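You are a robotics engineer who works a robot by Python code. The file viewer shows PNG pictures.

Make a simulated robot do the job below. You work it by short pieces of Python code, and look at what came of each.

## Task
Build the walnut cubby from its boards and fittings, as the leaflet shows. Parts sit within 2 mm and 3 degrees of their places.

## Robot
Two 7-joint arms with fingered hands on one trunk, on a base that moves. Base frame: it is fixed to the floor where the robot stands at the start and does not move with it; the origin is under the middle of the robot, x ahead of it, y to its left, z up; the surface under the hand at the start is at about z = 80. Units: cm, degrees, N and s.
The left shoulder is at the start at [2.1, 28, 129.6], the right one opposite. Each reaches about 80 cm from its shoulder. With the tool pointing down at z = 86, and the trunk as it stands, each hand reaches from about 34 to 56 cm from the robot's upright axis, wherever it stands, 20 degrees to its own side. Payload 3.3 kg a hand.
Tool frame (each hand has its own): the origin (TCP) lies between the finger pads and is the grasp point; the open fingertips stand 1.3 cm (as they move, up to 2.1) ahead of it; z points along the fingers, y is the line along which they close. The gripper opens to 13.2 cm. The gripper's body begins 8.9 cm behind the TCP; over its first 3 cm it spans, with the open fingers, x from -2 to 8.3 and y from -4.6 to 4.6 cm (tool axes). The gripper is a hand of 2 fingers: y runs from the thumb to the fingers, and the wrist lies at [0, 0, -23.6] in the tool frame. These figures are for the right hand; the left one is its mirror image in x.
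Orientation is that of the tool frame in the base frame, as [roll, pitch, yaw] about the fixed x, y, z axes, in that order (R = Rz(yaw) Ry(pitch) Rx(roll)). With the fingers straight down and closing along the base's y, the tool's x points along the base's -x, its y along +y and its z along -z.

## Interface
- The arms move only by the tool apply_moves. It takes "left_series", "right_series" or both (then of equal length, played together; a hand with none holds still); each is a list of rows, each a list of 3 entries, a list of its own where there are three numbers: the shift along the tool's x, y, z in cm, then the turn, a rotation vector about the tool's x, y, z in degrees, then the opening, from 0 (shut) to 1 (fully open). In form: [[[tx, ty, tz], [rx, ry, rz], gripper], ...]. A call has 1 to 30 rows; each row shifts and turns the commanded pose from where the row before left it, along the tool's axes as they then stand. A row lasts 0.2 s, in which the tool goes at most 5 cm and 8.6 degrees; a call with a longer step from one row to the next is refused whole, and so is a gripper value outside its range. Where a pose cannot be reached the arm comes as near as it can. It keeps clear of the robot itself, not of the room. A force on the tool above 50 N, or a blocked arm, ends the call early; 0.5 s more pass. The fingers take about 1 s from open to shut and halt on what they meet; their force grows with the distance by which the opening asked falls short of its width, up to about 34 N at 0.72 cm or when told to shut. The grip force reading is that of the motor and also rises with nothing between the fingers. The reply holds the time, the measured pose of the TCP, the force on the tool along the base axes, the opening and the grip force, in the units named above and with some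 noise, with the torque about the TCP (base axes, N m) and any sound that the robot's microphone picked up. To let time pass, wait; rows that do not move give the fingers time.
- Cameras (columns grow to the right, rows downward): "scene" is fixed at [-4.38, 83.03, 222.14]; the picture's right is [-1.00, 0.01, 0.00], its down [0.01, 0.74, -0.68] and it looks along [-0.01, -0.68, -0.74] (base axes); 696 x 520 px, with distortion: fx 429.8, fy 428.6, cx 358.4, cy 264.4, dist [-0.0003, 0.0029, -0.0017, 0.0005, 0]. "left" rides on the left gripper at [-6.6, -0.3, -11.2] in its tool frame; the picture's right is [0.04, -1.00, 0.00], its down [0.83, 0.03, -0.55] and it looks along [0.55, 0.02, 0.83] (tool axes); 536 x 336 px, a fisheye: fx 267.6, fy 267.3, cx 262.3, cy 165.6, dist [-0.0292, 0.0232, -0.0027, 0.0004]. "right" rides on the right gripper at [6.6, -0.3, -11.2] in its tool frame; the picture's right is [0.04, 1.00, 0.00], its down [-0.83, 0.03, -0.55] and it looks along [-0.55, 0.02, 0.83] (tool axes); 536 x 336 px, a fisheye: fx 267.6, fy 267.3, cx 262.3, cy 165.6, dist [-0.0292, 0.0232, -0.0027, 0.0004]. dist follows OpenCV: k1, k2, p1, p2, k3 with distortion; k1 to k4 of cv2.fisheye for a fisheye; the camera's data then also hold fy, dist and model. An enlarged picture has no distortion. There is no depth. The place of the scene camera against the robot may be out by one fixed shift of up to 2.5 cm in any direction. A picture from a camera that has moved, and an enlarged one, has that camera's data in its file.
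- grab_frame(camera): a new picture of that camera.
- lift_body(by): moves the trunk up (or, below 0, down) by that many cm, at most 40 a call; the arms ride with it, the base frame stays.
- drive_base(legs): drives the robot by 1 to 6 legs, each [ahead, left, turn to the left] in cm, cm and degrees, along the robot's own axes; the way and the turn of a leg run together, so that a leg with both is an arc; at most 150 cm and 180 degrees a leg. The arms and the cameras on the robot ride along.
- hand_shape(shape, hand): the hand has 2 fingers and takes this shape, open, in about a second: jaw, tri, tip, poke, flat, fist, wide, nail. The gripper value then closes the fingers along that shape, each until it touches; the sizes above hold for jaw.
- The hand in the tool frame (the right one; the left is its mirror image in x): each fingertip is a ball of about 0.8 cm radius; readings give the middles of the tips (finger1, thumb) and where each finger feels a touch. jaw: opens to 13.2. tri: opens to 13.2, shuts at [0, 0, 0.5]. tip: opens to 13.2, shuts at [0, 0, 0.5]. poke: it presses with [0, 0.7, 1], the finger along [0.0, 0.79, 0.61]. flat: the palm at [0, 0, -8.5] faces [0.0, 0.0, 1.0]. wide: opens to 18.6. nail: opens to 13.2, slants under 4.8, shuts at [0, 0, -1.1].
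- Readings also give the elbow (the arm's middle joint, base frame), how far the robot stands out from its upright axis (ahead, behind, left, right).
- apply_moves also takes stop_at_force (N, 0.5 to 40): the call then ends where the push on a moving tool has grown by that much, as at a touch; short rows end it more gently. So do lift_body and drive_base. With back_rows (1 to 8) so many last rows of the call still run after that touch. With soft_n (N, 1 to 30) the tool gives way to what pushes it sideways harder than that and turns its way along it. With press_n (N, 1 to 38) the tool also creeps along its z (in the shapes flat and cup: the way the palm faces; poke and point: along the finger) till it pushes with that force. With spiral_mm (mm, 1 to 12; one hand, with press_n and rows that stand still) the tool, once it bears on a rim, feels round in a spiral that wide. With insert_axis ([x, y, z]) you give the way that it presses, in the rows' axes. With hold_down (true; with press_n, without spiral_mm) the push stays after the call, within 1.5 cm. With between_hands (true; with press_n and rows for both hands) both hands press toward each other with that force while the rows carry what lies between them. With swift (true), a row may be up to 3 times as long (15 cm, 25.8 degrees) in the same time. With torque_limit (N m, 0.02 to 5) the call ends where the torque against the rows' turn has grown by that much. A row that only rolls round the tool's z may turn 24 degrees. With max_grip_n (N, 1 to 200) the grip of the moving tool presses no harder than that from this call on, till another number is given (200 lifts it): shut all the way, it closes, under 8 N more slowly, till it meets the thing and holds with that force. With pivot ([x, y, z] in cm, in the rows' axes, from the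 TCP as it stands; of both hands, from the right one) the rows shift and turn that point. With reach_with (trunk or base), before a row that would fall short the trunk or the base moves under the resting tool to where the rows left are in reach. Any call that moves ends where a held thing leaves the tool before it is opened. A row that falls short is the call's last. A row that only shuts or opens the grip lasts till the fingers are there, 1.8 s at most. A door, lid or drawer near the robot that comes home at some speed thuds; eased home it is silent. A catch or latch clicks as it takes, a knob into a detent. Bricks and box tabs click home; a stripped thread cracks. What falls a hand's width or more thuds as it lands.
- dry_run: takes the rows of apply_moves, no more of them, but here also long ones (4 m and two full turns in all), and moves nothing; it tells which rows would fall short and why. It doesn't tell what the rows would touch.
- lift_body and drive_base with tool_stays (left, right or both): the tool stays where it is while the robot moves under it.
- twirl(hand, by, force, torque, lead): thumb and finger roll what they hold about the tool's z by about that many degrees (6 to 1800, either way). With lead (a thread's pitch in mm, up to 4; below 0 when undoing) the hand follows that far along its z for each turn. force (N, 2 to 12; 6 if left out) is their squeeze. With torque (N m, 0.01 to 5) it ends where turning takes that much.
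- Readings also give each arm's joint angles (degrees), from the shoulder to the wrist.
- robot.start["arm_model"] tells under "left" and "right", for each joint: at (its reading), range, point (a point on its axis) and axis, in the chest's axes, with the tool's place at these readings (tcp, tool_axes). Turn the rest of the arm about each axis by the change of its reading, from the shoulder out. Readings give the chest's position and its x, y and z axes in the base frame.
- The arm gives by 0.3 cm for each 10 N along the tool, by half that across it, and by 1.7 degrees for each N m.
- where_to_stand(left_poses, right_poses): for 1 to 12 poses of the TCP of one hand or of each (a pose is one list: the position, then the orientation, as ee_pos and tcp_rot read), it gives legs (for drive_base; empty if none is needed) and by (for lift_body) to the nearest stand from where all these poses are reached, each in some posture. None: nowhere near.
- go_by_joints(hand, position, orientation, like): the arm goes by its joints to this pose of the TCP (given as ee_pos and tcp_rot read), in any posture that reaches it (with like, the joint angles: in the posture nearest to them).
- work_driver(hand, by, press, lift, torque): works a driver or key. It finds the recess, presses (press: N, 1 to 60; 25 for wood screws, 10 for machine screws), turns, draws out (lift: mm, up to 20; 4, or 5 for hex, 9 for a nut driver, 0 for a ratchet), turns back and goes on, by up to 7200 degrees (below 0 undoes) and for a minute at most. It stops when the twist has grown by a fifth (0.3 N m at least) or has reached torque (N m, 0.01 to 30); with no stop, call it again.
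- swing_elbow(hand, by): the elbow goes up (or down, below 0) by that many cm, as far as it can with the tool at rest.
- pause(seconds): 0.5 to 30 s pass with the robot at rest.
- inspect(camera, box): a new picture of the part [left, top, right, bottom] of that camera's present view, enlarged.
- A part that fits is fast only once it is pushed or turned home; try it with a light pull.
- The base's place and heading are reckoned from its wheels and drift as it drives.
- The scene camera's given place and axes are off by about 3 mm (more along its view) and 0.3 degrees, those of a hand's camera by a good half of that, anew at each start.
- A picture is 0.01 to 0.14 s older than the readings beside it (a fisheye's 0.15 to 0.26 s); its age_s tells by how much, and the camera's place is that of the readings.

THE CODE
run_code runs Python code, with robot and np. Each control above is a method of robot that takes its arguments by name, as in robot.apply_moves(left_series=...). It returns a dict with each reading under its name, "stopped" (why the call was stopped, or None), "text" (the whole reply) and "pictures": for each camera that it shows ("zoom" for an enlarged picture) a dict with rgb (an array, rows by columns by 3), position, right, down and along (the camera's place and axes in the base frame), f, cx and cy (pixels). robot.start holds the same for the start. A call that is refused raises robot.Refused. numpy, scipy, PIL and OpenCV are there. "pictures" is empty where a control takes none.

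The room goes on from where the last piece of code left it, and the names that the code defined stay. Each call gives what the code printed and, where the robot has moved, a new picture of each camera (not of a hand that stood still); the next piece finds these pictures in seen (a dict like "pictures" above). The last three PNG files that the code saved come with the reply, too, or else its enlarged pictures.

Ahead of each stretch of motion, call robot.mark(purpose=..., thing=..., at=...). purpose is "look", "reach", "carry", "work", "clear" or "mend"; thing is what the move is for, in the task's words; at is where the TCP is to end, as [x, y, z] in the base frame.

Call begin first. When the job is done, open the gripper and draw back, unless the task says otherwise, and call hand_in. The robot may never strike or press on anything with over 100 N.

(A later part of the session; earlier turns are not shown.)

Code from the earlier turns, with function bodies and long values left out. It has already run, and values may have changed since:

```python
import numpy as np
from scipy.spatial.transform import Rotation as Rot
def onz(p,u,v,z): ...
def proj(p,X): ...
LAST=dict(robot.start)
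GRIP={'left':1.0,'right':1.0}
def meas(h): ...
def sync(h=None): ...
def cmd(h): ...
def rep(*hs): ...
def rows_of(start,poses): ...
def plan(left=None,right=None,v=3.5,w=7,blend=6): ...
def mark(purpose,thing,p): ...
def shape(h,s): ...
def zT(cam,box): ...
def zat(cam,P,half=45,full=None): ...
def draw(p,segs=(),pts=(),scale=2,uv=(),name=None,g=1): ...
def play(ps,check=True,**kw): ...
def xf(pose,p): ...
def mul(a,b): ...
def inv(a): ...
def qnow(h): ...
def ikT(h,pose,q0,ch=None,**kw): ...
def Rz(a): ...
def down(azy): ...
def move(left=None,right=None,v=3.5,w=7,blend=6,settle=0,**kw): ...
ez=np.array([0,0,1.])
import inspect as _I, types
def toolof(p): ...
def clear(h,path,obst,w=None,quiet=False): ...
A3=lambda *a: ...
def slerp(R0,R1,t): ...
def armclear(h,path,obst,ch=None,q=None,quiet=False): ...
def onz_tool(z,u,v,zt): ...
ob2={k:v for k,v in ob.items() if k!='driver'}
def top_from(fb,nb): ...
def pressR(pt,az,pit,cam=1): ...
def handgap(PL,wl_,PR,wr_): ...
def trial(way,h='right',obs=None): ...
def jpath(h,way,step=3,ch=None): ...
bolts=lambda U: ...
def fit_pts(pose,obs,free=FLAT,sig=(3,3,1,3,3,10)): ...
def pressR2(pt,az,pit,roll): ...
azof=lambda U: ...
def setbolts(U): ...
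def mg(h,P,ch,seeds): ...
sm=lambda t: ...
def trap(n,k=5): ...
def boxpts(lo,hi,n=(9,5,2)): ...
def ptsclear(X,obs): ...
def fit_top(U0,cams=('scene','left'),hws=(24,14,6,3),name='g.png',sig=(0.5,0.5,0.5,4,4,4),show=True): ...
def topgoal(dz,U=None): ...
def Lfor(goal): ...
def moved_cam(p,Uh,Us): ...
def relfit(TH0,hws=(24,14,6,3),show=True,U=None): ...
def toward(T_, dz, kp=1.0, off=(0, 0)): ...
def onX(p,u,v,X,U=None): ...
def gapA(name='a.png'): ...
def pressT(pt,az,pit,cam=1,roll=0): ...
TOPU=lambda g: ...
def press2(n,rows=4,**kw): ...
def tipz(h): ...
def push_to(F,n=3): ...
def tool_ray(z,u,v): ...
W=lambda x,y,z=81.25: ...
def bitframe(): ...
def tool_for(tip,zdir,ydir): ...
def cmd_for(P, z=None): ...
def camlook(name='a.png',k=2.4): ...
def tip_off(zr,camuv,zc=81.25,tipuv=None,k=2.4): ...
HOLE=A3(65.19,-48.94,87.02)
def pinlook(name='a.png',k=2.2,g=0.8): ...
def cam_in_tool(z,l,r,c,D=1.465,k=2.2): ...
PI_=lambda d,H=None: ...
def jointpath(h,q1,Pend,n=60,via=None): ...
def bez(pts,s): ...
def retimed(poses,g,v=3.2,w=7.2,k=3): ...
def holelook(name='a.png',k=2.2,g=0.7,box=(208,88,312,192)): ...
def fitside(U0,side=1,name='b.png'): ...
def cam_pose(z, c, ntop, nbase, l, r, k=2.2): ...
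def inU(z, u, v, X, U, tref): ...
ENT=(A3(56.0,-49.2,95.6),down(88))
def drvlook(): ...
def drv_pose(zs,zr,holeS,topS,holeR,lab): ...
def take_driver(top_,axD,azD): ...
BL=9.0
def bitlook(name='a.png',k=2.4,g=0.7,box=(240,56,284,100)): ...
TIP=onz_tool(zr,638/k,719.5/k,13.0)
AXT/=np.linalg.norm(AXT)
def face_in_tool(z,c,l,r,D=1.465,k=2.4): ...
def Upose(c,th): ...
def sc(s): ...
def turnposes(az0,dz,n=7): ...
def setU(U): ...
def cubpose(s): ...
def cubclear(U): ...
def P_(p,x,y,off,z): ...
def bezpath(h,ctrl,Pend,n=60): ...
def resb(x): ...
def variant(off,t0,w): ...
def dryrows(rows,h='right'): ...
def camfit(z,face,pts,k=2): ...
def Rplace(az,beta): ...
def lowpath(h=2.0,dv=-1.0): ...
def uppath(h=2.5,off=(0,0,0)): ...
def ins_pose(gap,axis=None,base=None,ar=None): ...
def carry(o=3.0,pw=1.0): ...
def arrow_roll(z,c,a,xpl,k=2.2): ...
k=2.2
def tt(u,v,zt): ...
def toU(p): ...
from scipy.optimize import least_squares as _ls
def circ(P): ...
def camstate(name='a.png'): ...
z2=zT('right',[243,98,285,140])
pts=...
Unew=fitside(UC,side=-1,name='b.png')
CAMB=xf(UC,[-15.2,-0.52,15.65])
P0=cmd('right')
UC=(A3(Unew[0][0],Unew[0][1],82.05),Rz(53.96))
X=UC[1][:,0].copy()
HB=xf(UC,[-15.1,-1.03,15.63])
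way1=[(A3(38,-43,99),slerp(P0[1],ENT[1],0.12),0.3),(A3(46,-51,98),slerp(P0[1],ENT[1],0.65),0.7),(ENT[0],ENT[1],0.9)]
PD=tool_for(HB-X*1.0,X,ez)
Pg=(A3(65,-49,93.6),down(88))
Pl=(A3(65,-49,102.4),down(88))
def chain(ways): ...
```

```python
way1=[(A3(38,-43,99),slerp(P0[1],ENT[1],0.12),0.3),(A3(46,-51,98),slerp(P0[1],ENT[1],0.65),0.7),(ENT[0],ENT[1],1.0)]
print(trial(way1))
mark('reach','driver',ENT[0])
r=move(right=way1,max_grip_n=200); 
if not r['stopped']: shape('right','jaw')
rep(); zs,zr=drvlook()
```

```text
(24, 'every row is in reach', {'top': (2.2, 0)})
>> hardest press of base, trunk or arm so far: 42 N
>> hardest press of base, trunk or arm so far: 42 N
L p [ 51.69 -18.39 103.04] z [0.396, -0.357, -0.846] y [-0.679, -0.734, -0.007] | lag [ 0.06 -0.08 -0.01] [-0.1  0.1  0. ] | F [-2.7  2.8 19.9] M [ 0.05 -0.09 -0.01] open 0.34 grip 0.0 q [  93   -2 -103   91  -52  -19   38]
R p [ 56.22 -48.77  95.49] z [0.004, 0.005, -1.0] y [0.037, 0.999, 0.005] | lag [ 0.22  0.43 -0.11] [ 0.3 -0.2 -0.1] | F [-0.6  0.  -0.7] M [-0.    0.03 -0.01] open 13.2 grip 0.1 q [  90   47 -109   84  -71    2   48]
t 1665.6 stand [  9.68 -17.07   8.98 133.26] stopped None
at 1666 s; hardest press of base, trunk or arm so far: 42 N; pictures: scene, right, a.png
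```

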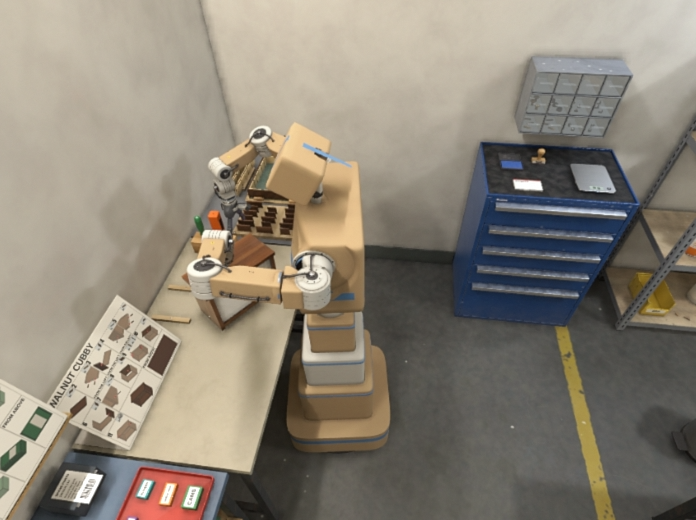

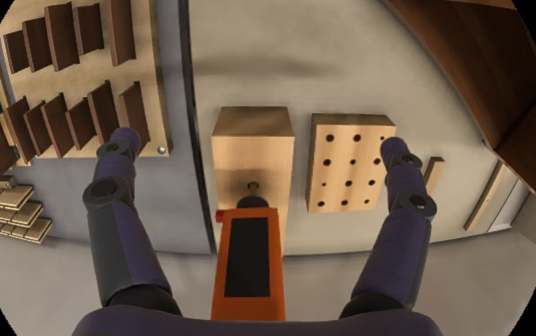

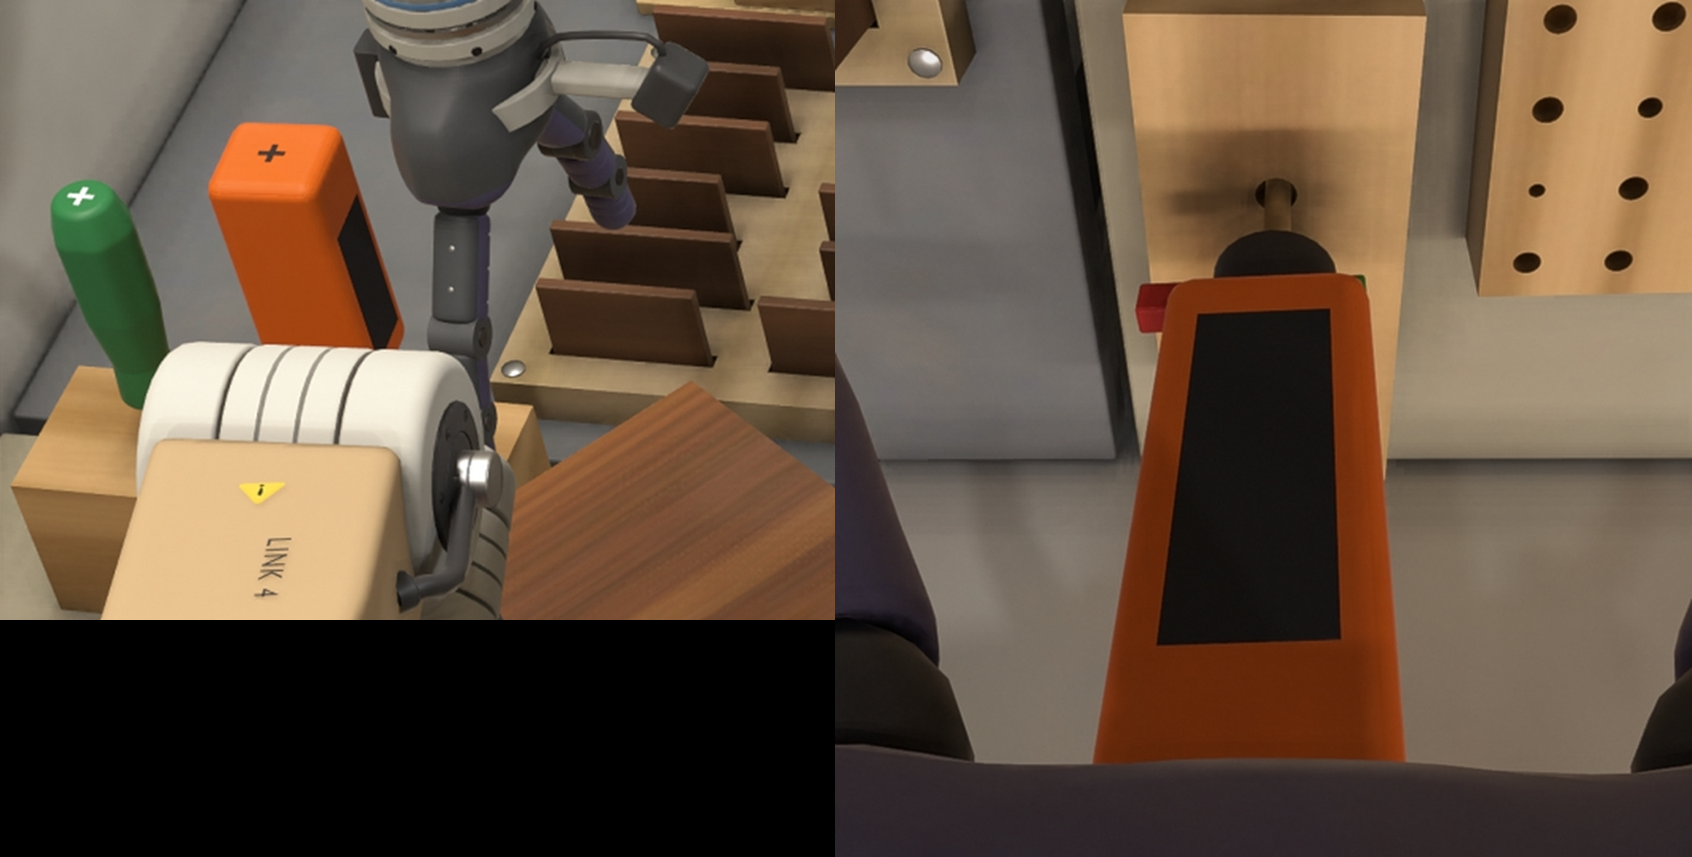

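```python
hR=onz(zr,(1276-835)/1.6,193/1.6,87.02); print('hole',hR)
tS=onz(zs,271/1.2,153/1.2,102.65); print('top scene',tS)
for zc in(81,81.5,82,82.5):
    a=onz(zs,513/1.2,369/1.2,zc); b=onz(zr,(925-835)/1.6,63/1.6,zc); print(zc,a,b,b-a)
print('stand corner scene',onz(zs,533/1.2,405/1.2,87.02),'R',onz(zr,(1124-835)/1.6,14/1.6,87.02),onz(zr,(1425-835)/1.6,15/1.6,87.02))
lab=[(1197,315),(1330,309),(1157,645),(1341,638)]
L_=[onz(zr,(x-835)/1.6,y/1.6,z_) for (x,y),z_ in zip(lab,(93.1,93.1,99.45,99.45))]; d=(L_[1]-L_[0])+(L_[3]-L_[2])
print('label mids',(L_[0]+L_[1])/2,(L_[2]+L_[3])/2,np.degrees(np.arctan2(d[1],d[0])),np.linalg.norm(L_[1]-L_[0]),np.linalg.norm(L_[3]-L_[2]))
```

```text
hole [ 65.14 -49.37  87.02]
top scene [ 65.25 -48.94 102.65]
81 [ 64.55 -60.54  81.  ] [ 64.77 -60.3   81.  ] [0.22 0.24 0.  ]
81.5 [ 64.27 -60.03  81.5 ] [ 64.47 -60.07  81.5 ] [ 0.2  -0.04  0.  ]
82 [ 63.99 -59.52  82.  ] [ 64.18 -59.85  82.  ] [ 0.19 -0.32  0.  ]
82.5 [ 63.72 -59.02  82.5 ] [ 63.89 -59.62  82.5 ] [ 0.17 -0.6   0.  ]
stand corner scene [ 59.76 -52.46  87.02] R [ 59.95 -52.75  87.02] [ 59.98 -45.86  87.02]
label mids [ 63.33 -49.45  93.1 ] [ 63.48 -49.44  99.45] 93.49583076918333 2.6149141946362864 2.6260459557962994
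at 1666 s; hardest press of base, trunk or arm so far: 42 N; pictures: none, as the robot has not moved
```

```python
sync('right')
top_=A3(65.47,-49.36,102.65); axD=A3(0.022,0.001,1); axD/=np.linalg.norm(axD); azD=93.5
r=take_driver(top_,axD,azD)
print(LAST.get('right_touch'))
zs=zat('scene',[A3(65,-49,84),A3(65,-49,110),A3(55,-49,96)],10); draw(zs,scale=1.5,name='a.png')
```

```text
>> hardest press of base, trunk or arm so far: 42 N
>> hardest press of base, trunk or arm so far: 42 N
>> stopped in row 5 (right hand): the force on the tool changed by as much as was asked; the commanded pose now lies on the row's line, as far along as the tool got
R p [ 65.39 -49.29  93.6 ] z [-0.028, -0.004, -1.0] y [-0.068, 0.998, -0.002] | lag [0. 0. 0.] [0. 0. 0.] | F [ 0.5 -0.7  2.3] M [ 0.02  0.   -0.03] open 8.15 grip 0.1 q [  85   18 -133   24  -64   37   22]
t 1669.3 stand [  9.68 -17.07   8.98 133.21] stopped stopped in row 5 (right hand): the force on the tool changed by as much as was asked; the commanded pose now lies on the row's line, as far along as the tool got
[None, [0.32, -2.34, -8.49]]
at 1670 s; hardest press of base, trunk or arm so far: 42 N; pictures: scene, right, a.png
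```

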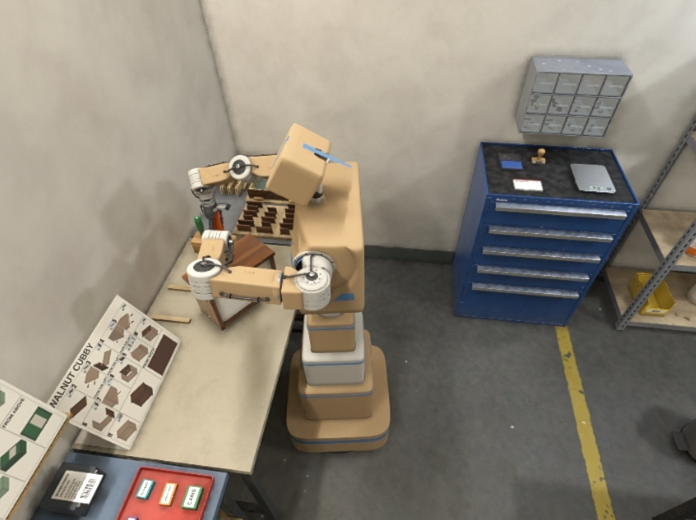

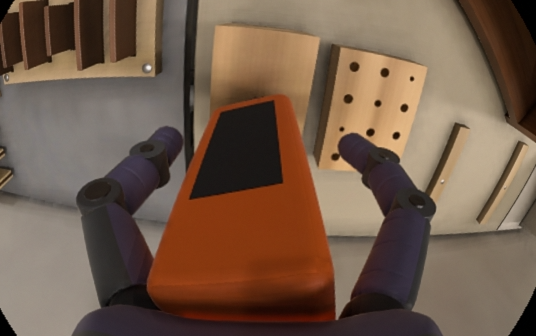

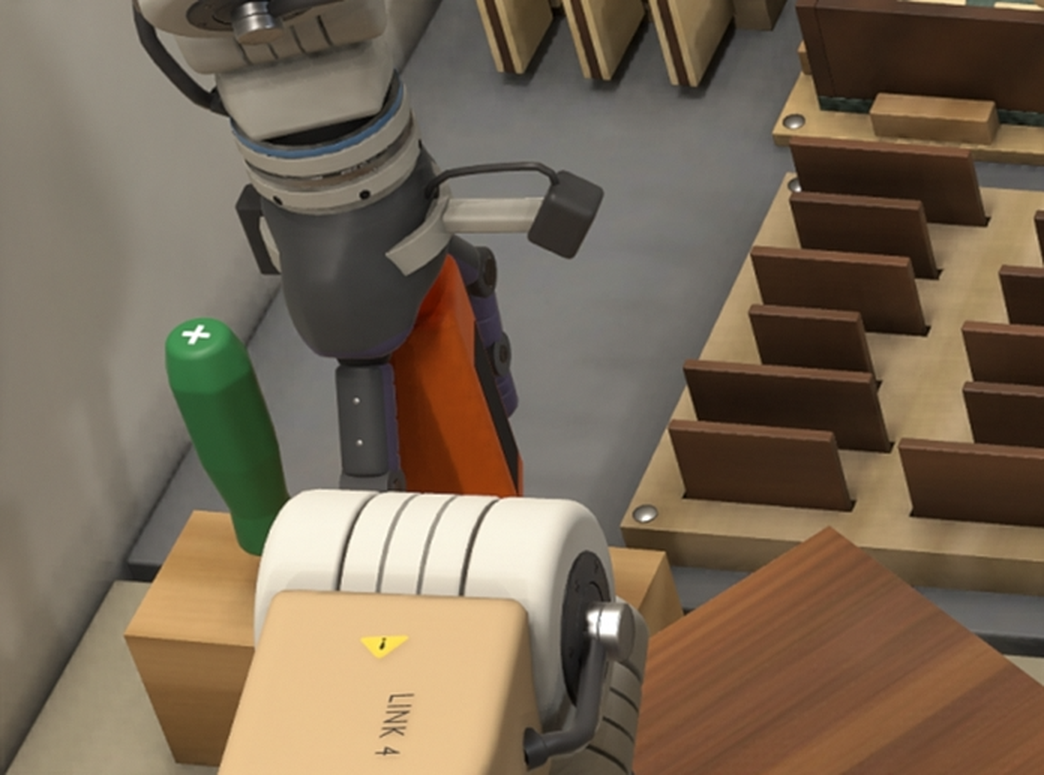

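```python
zr=zT('right',[130,80,370,320]); draw(zr,scale=2.2,name='a.png',g=0.6)
print(LAST['text'][LAST['text'].find('right_ee'):][:900])
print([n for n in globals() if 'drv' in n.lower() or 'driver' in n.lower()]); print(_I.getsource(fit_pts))
```

```text
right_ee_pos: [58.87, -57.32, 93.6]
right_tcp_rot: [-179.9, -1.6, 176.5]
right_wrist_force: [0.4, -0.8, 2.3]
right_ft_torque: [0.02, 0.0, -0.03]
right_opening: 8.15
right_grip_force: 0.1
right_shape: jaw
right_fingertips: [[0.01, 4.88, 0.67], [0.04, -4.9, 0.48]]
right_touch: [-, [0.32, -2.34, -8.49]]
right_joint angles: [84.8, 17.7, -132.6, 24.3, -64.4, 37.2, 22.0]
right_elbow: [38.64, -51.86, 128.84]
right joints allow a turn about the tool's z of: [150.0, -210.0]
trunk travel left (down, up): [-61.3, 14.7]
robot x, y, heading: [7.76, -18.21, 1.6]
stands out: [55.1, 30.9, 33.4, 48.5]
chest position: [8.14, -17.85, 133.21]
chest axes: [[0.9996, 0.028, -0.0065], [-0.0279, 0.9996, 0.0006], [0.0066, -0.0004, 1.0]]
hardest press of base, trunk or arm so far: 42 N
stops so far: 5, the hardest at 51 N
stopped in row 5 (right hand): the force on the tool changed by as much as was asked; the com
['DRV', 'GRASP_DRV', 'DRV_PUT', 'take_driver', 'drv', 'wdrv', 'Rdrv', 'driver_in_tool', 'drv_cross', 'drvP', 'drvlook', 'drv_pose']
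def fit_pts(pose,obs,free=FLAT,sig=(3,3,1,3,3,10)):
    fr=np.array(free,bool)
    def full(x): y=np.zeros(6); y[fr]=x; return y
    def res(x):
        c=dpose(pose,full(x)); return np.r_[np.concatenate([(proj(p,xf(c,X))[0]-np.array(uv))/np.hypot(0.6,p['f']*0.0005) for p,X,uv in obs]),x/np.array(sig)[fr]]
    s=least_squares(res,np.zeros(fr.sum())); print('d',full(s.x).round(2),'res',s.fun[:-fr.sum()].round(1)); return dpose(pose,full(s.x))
at 1672 s; hardest press of base, trunk or arm so far: 42 N; pictures: a.png
```

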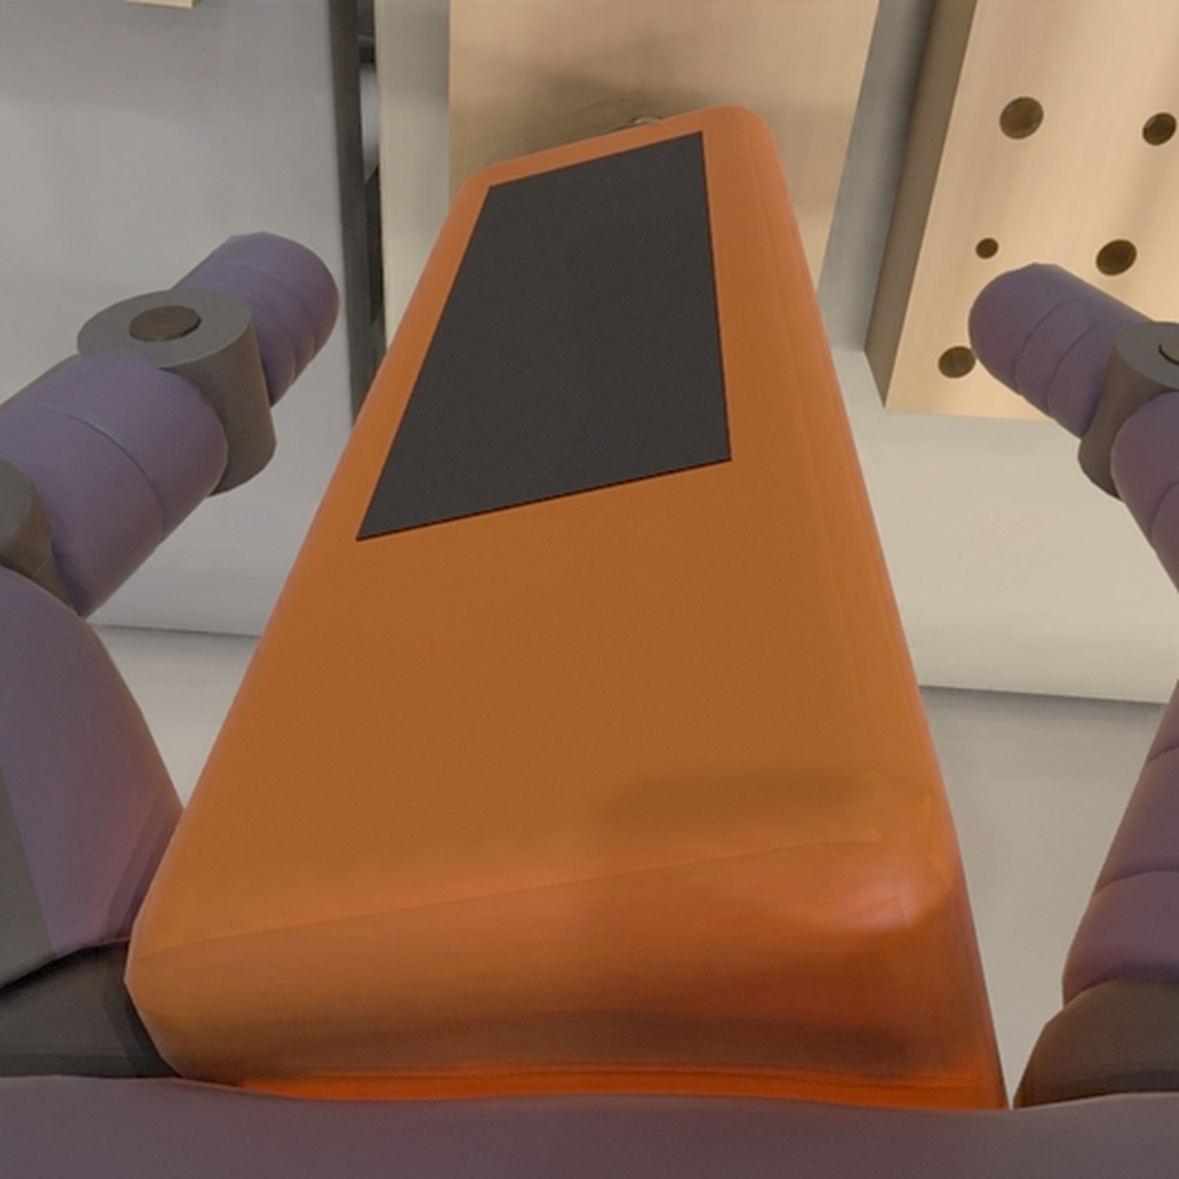

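```python
def drvfit(zr,lab,k=2.2):
    T=toolof(zr); M=[A3(1.9,-1.31,9.55),A3(1.9,1.31,9.55),A3(1.9,-1.31,3.2),A3(1.9,1.31,3.2)]
    def res(x):
        F=mul(T,(x[:3],Rot.from_rotvec(np.radians(x[3:])).as_matrix())); return np.concatenate([proj(zr,xf(F,m))[0]*k-np.array(uv) for m,uv in zip(M,lab)])
    s=_ls(res,[0,0,-9.1,0,0,0]); R_=Rot.from_rotvec(np.radians(s.x[3:])).as_matrix(); print('top',s.x[:3].round(2),'rot',s.x[3:].round(1),'tip',(s.x[:3]+R_[:,2]*22.1).round(2),'res',np.abs(s.fun).max().round(1)); return s.x[:3],R_
D=drvfit(zr,[(490,187),(703,132),(357,541),(731,460)])
zr2=zT('right',[130,80,370,320]); print(np.abs(zr2['rgb'].astype(int)-zr['rgb'].astype(int)).mean()); draw(zr2,scale=2.2,name='a.png',g=0.6)
```

```text
top [ 0.32 -0.36 -9.13] rot [ -0.4  -0.7 -17.5] tip [ 0.08 -0.15 12.97] res 0.7
1.5574390175985744
at 1673 s; hardest press of base, trunk or arm so far: 42 N; pictures: a.png
```

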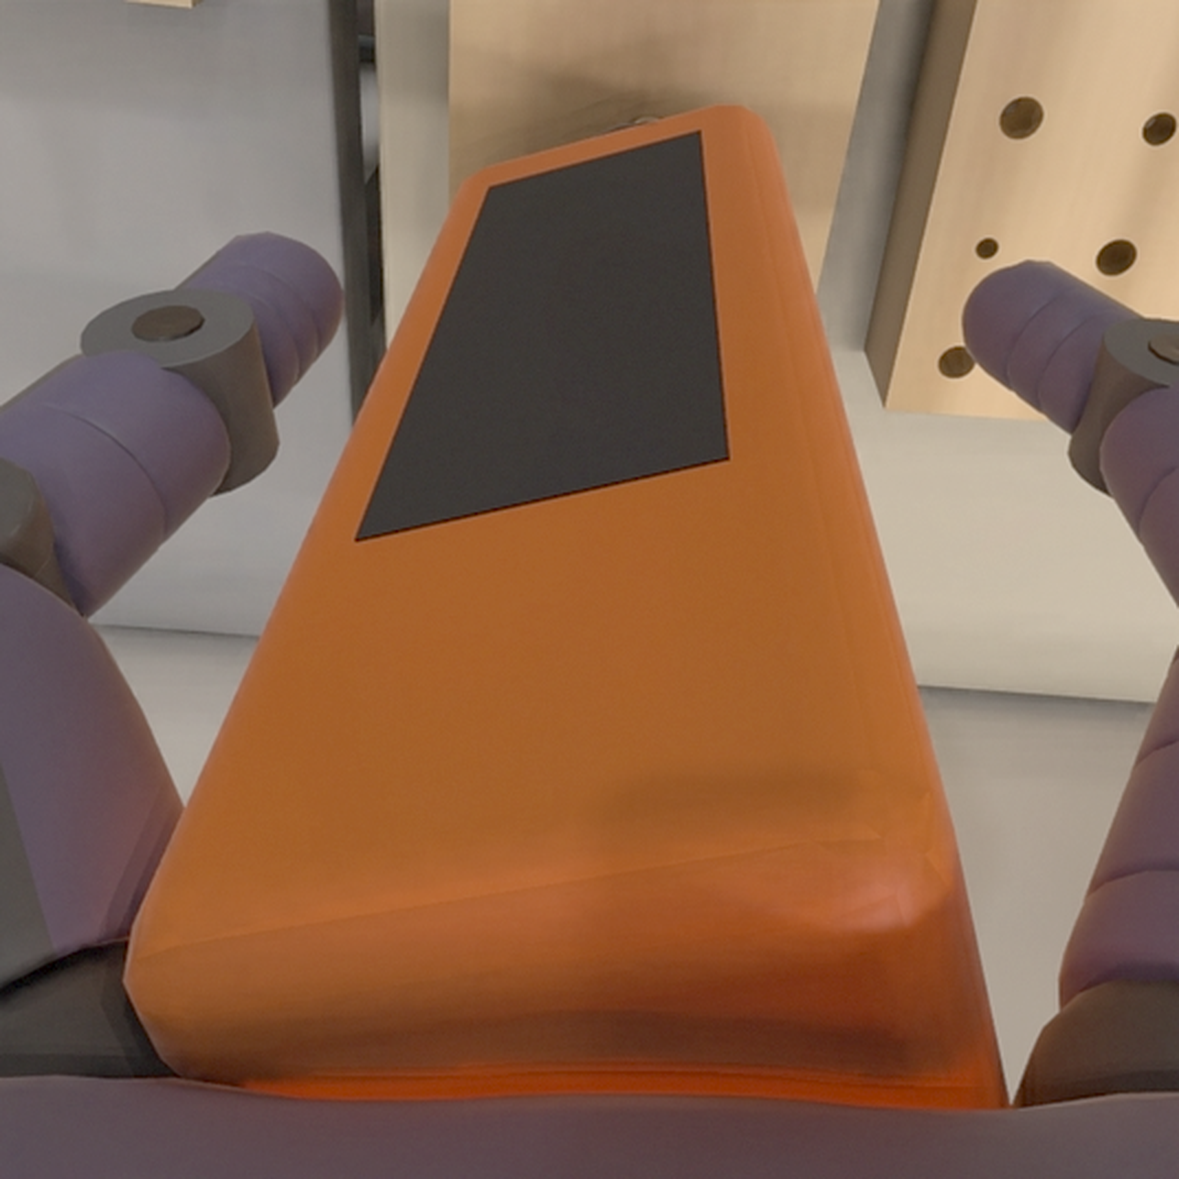

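```python
P0=cmd('right'); g=GRIP['right']
Pt=mul(P0,(A3(0.12,-0.22,-0.12),Rz(-16.5)))
Pu=mul(P0,(A3(0.03,-0.1,-0.15),Rz(-3)))
mark('reach','driver',Pt[0])
rows=[(Pu[0],Pu[1],g)]+[(Pu[0]+(Pt[0]-Pu[0])*s,slerp(Pu[1],Pt[1],s),g) for s in(0.45,0.85,1,1,1)]
r=play({'right':rows},stop_at_force=6); rep('right'); print(LAST.get('right_touch'))
zr=zT('right',[130,80,370,320]); draw(zr,scale=2.2,name='a.png',g=0.6)
```

```text
>> hardest press of base, trunk or arm so far: 42 N
>> stopped in row 4 (right hand): the held thing left the tool; the commanded pose is now the measured one
R p [ 65.28 -49.6   93.56] z [-0.022, -0.005, -1.0] y [-0.275, 0.961, 0.002] | lag [0. 0. 0.] [0. 0. 0.] | F [-0.7  0.4 -1. ] M [-0.01  0.03 -0.02] open 7.92 grip 0.0 q [  87   20 -132   30  -63   34   12]
t 1674.0 stand [  9.68 -17.07   8.98 133.21] stopped stopped in row 4 (right hand): the held thing left the tool; the commanded pose is now the measured one
None
at 1674 s; hardest press of base, trunk or arm so far: 42 N; pictures: scene, right, a.png
```

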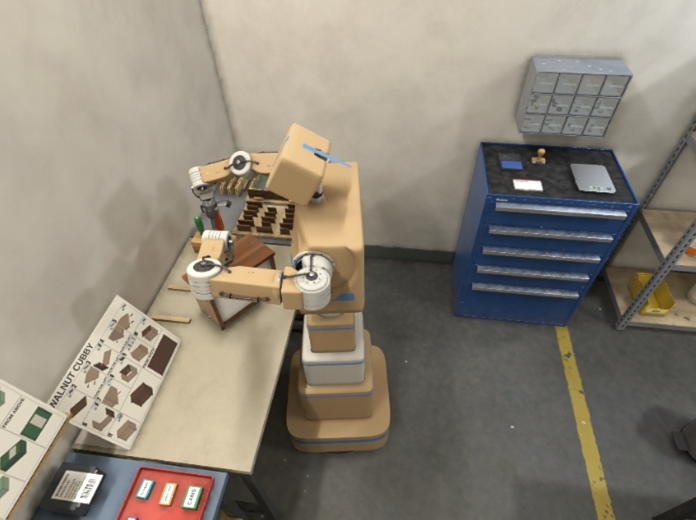

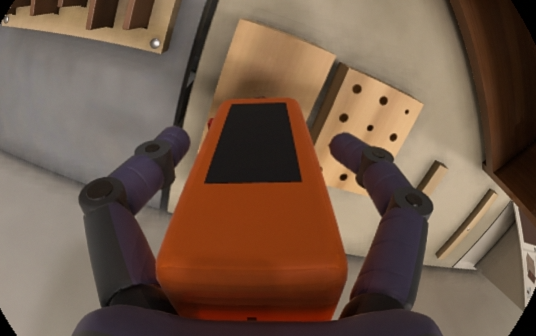

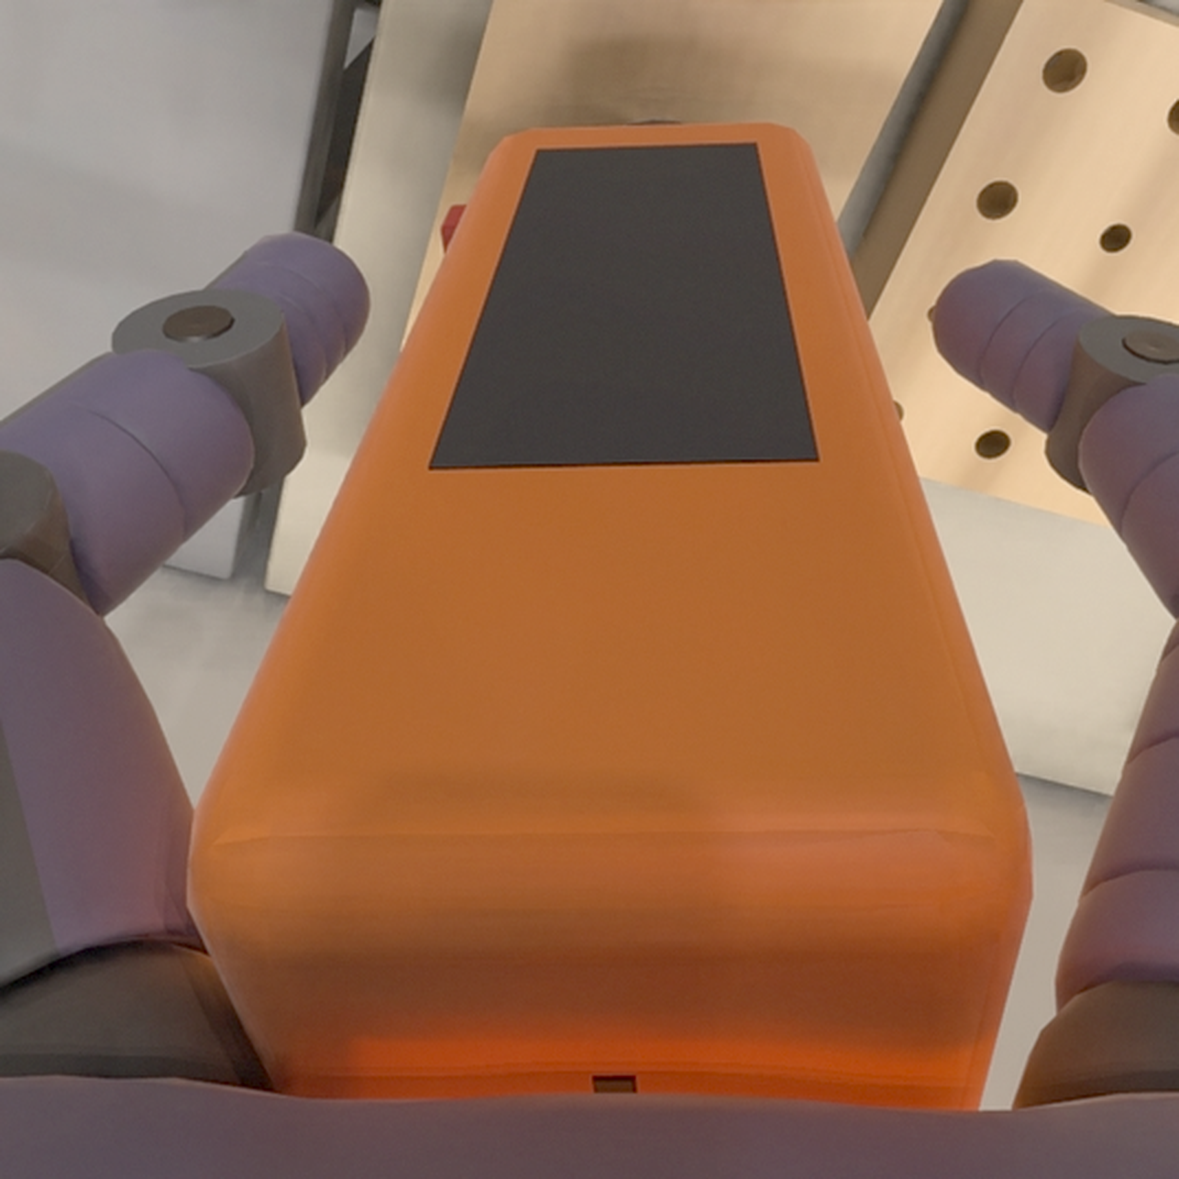

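```python
D=drvfit(zr,[(538,150),(757,143),(429,469),(819,461)])
zr2=zT('right',[130,80,370,320]); print(np.abs(zr2['rgb'].astype(int)-zr['rgb'].astype(int)).mean()); print(toolof(zr2),meas('right'))
```

```text
top [ 0.45 -0.27 -8.95] rot [-1.  -1.2 -4.3] tip [-0.01  0.14 13.15] res 1.4
4.621120145540952
(array([ 65.2 , -49.41,  93.77]), array([[-0.96, -0.28, -0.02],
       [-0.28,  0.96, -0.  ],
       [ 0.02,  0.  , -1.  ]])) (array([ 65.28, -49.6 ,  93.56]), array([[-0.96, -0.28, -0.02],
       [-0.28,  0.96, -0.  ],
       [ 0.02,  0.  , -1.  ]]))
at 1674 s; hardest press of base, trunk or arm so far: 42 N; pictures: 3518_zoom.png
```

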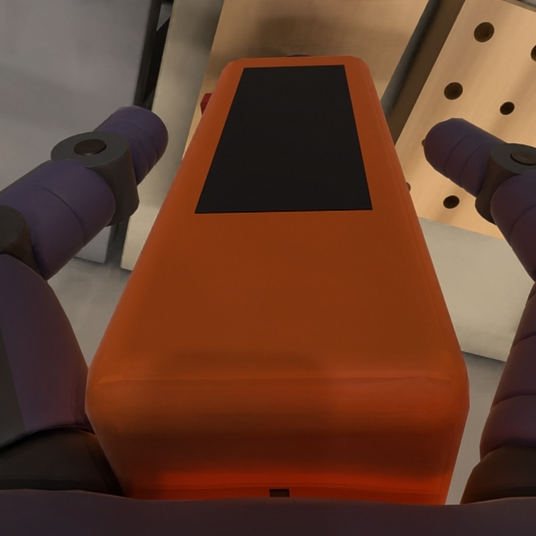

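```python
P0=cmd('right')
Pt=mul(P0,(A3(0.27,-0.1,0.2),Rot.from_rotvec(np.radians([-0.9,-1.1,-4.0])).as_matrix()))
rows=[(P0[0]+(Pt[0]-P0[0])*0.5,slerp(P0[1],Pt[1],0.7),0.58),(Pt[0],Pt[1],0.54),(Pt[0],Pt[1],0.48)]+[(Pt[0],Pt[1],0)]*6
r=play({'right':rows},max_grip_n=200); rep('right'); print(LAST.get('right_touch'))
zr=zT('right',[130,80,370,320]); draw(zr,scale=2.2,name='a.png',g=0.6)
```

```text
>> hardest press of base, trunk or arm so far: 42 N
R p [ 64.89 -49.81  93.54] z [-0.007, 0.01, -1.0] y [-0.332, 0.943, 0.012] | lag [-0.15 -0.04  0.17] [-0.3 -0.1 -0.6] | F [2.5 0.  0. ] M [-0.17 -0.11  0.01] open 3.77 grip 34.3 q [  88   25 -126   38  -63   27   10]
t 1678.0 stand [  9.68 -17.07   8.98 133.21] stopped None
[[0.01, 2.07, 0.36], [0.06, -2.12, 0.39]]
at 1678 s; hardest press of base, trunk or arm so far: 42 N; pictures: scene, right, a.png
```

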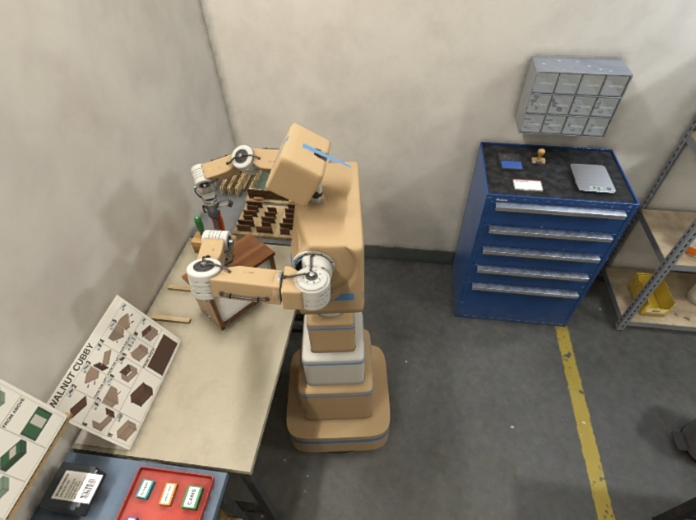

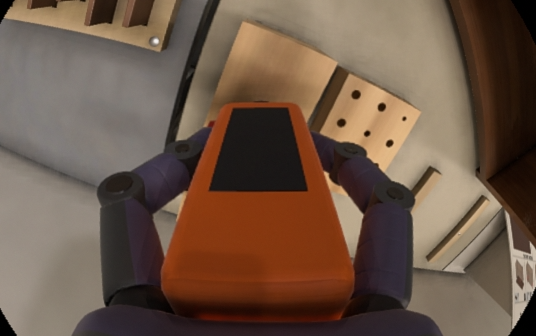

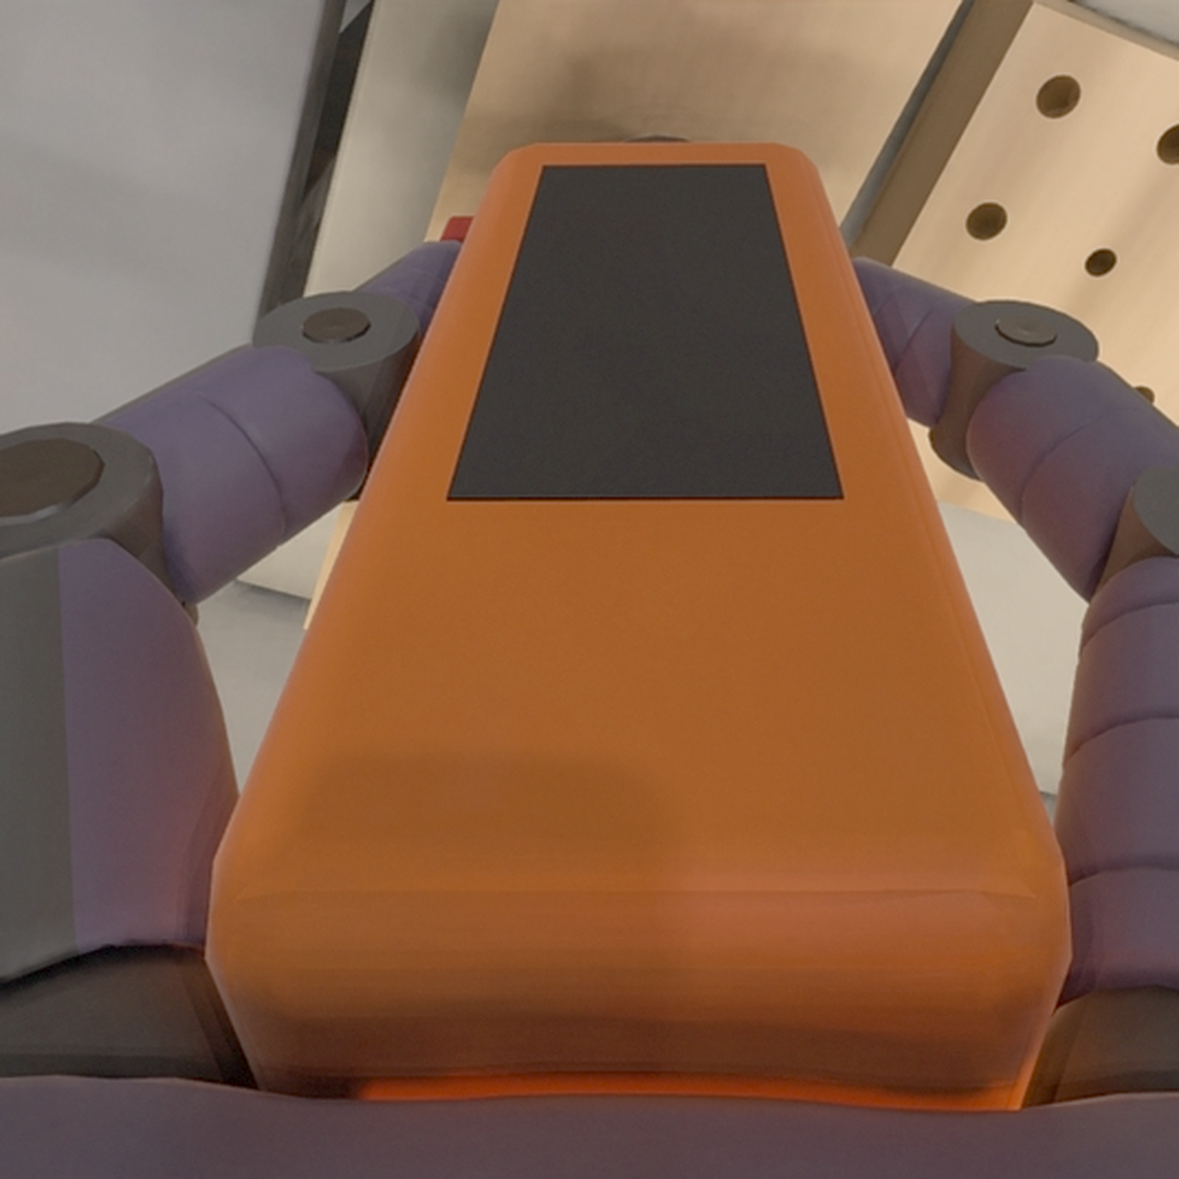

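```python
D=drvfit(zr,[(543,166),(766,164),(447,500),(844,499)])
print(AXT,TIP,BL)
BL=4.0
P0=cmd('right'); Pl=(P0[0]+A3(0.05,0.1,8.8),P0[1]); PD=tool_for(HB-X*2.2,X,ez)
way2=[(Pl[0],Pl[1],0),(A3(55,-52,103.3),slerp(PD[1],Pl[1],0.7)),(A3(40,-53,101),slerp(PD[1],Pl[1],0.3)),(PD[0]-X*1.5,PD[1]),(PD[0],PD[1])]
ps=plan(right=way2,v=3,w=6,blend=2)['right']; print(len(ps),dryrows(ps))
for p_,R_,g_ in ps: t_=xf((p_,R_),TIP); print(t_.round(1),toU(t_).round(1))
obx={k_:v_ for k_,v_ in ob2.items() if k_!='driver'}; clear('right',ps,obx,w=3.8); armclear('right',ps,obx)
```

```text
top [ 0.35 -0.13 -9.18] rot [-0.5 -1.5 -2.6] tip [-0.21  0.05 12.92] res 0.5
[-0.  0.  1.] [-0.17 -0.   13.  ] 9.0
22 every row is in reach
[ 65.1 -49.5  81.3] [-12.8 -28.9  -0.7]
[ 65.1 -49.5  83.4] [-12.8 -28.9   1.4]
[ 65.1 -49.4  86.3] [-12.8 -28.9   4.3]
[ 64.6 -49.2  89.1] [-12.9 -28.3   7.1]
[ 62.9 -48.4  89.6] [-13.3 -26.5   7.5]
[ 61.2 -47.7  90.1] [-13.7 -24.7   8. ]
[ 59.6 -47.1  90.6] [-14.1 -23.    8.6]
[ 58.  -46.5  91.3] [-14.6 -21.4   9.2]
[ 56.4 -45.8  91.9] [-15.  -19.7   9.8]
[ 54.6 -45.1  92.2] [-15.4 -17.9  10.2]
[ 52.9 -44.4  92.6] [-15.9 -16.1  10.6]
[ 51.2 -43.8  93.1] [-16.4 -14.4  11.1]
[ 49.5 -43.3  93.7] [-17.  -12.7  11.6]
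[ 47.8 -42.9  94.3] [-17.6 -11.1  12.2]
[ 46.2 -42.6  95. ] [-18.4  -9.6  12.9]
[ 44.7 -42.   95.5] [-18.7  -8.1  13.5]
[ 43.5 -40.9  96. ] [-18.6  -6.4  13.9]
[ 42.3 -39.9  96.4] [-18.5  -4.9  14.4]
[ 41.1 -39.1  96.9] [-18.5  -3.4  14.9]
[ 39.8 -38.3  97.4] [-18.6  -2.   15.3]
[ 39.3 -37.5  97.7] [-18.3  -1.1  15.6]
[ 39.9 -36.7  97.7] [-17.3  -1.   15.6]
right {'manual': (5.5, 2, [0.0, -3.7, -1.5]), 'stand': (5.9, 0, [0.0, -2.7, 0.5])}
right arm {}
at 1678 s; hardest press of base, trunk or arm so far: 42 N; pictures: scene
```

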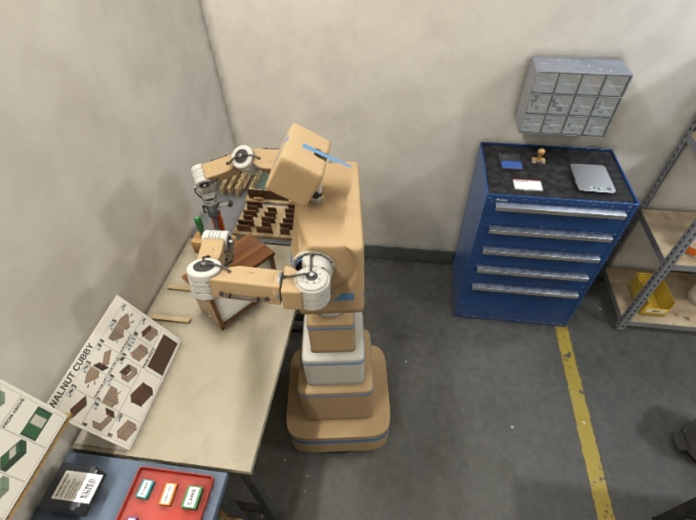

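```python
AXT=A3(-0.02,0.005,1); AXT/=np.linalg.norm(AXT); TIP=A3(-0.19,0.03,13.0)
Pl=(P0[0]+A3(0.05,0.05,9.4),P0[1]); PD=tool_for(HB-X*2.0,X,ez)
way2=[(Pl[0],Pl[1],0),(A3(55,-52.3,103.8),slerp(PD[1],Pl[1],0.7)),(A3(40,-53.3,101),slerp(PD[1],Pl[1],0.3)),(PD[0]-X*1.5,PD[1]),(PD[0],PD[1])]
mark('carry','driver',PD[0])
r=move(right=way2,v=2.4,w=5.5,blend=1.2,settle=3); rep()
zb=bitlook()
```

```text
>> hardest press of base, trunk or arm so far: 42 N
L p [ 51.71 -18.43 103.05] z [0.396, -0.357, -0.846] y [-0.679, -0.734, -0.009] | lag [ 0.09 -0.12  0.  ] [0. 0. 0.] | F [-0.9  2.7 21.7] M [ 0.03 -0.11  0.03] open 0.3 grip 0.1 q [  93   -2 -103   91  -52  -19   37]
R p [ 32.29 -46.93  97.72] z [0.574, 0.819, -0.003] y [-0.057, 0.044, 0.997] | lag [-0.12  0.15  0.  ] [ 0.1 -0.2 -0.1] | F [-0.9 -0.6 -4.2] M [ 0.05 -0.09  0.01] open 3.77 grip 34.0 q [-16  67 -84  85  81  48  59]
t 1685.0 stand [  9.68 -17.07   8.98 133.26] stopped None
at 1685 s; hardest press of base, trunk or arm so far: 42 N; pictures: scene, right, a.png
```

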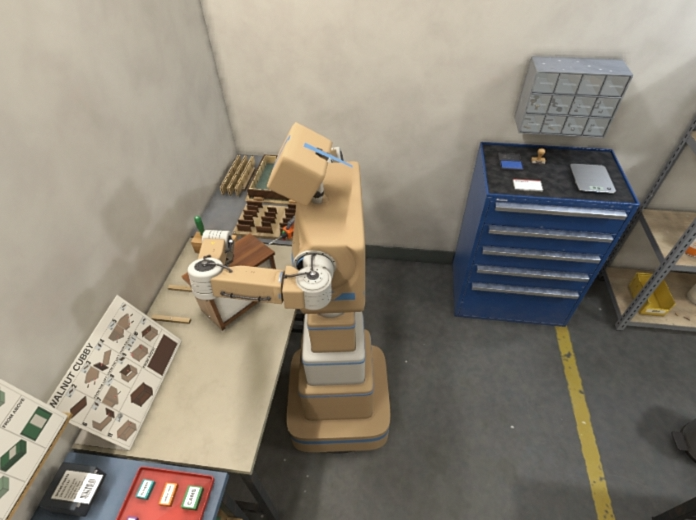

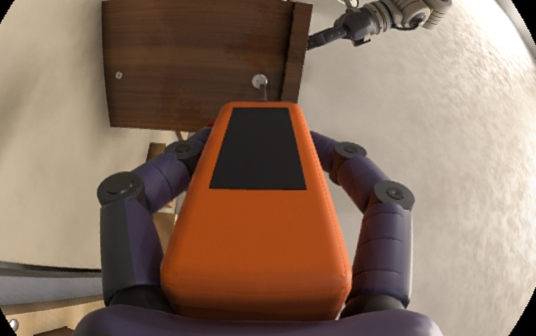

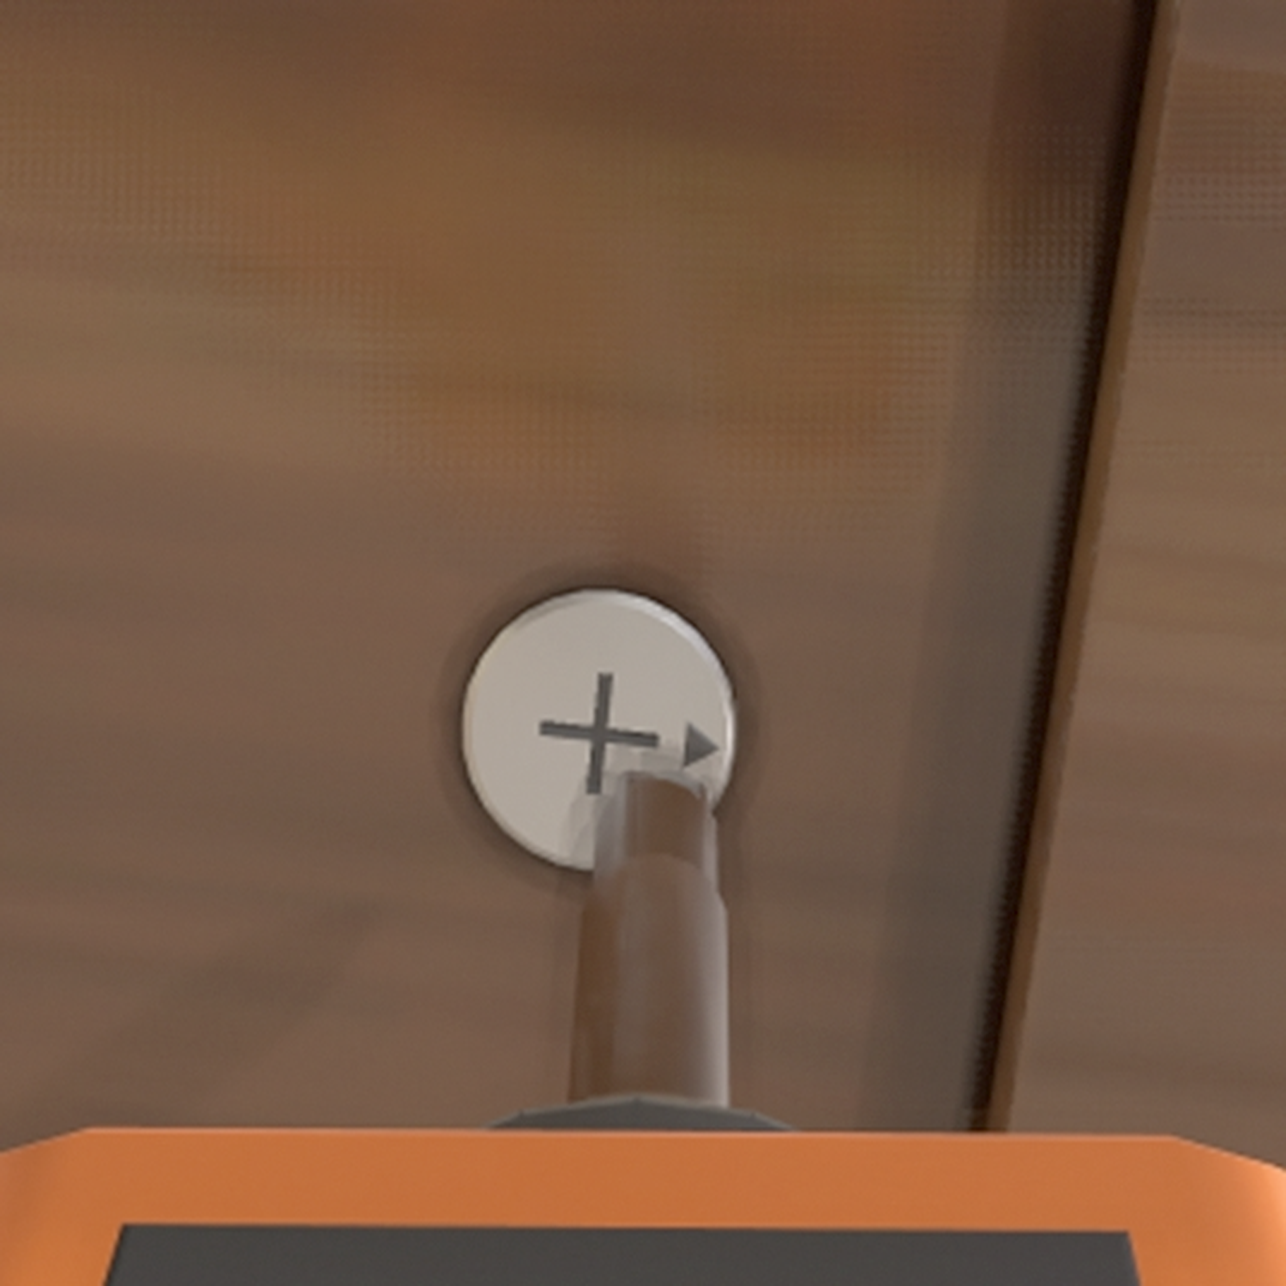

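```python
C=face_in_tool(zb,(599,734),(463,725),(736,735)); print('cam in tool',C, 'world',xf(toolof(zb),C),toU(xf(toolof(zb),C)))
Cx=onX(zb,599/2.4,734/2.4,-15.15); print('cam by wall',Cx, xf(inv(toolof(zb)),xf(UC,Cx)))
print('TIP px',proj(zb,xf(toolof(zb),TIP))[0]*2.4)
zz=zT('right',[254,76,276,98]); draw(zz,scale=2.2,name='a.png',g=0.8)
a=onz_tool(zb,658/2.4,741/2.4,C[2])-onz_tool(zb,540/2.4,727/2.4,C[2]); print('cross arm angle from y',np.degrees(np.arctan2(-a[0],a[1])))
```

```text
cam in tool [-0.72 -0.19 14.69] world [ 41.48 -35.16  97.71] [-15.12  -1.41  15.66]
cam by wall [-15.15  -1.41  15.66] [-0.71 -0.19 14.66]
TIP px [644.3  724.73]
cross arm angle from y 4.577448715526464
at 1685 s; hardest press of base, trunk or arm so far: 42 N; pictures: a.png
```

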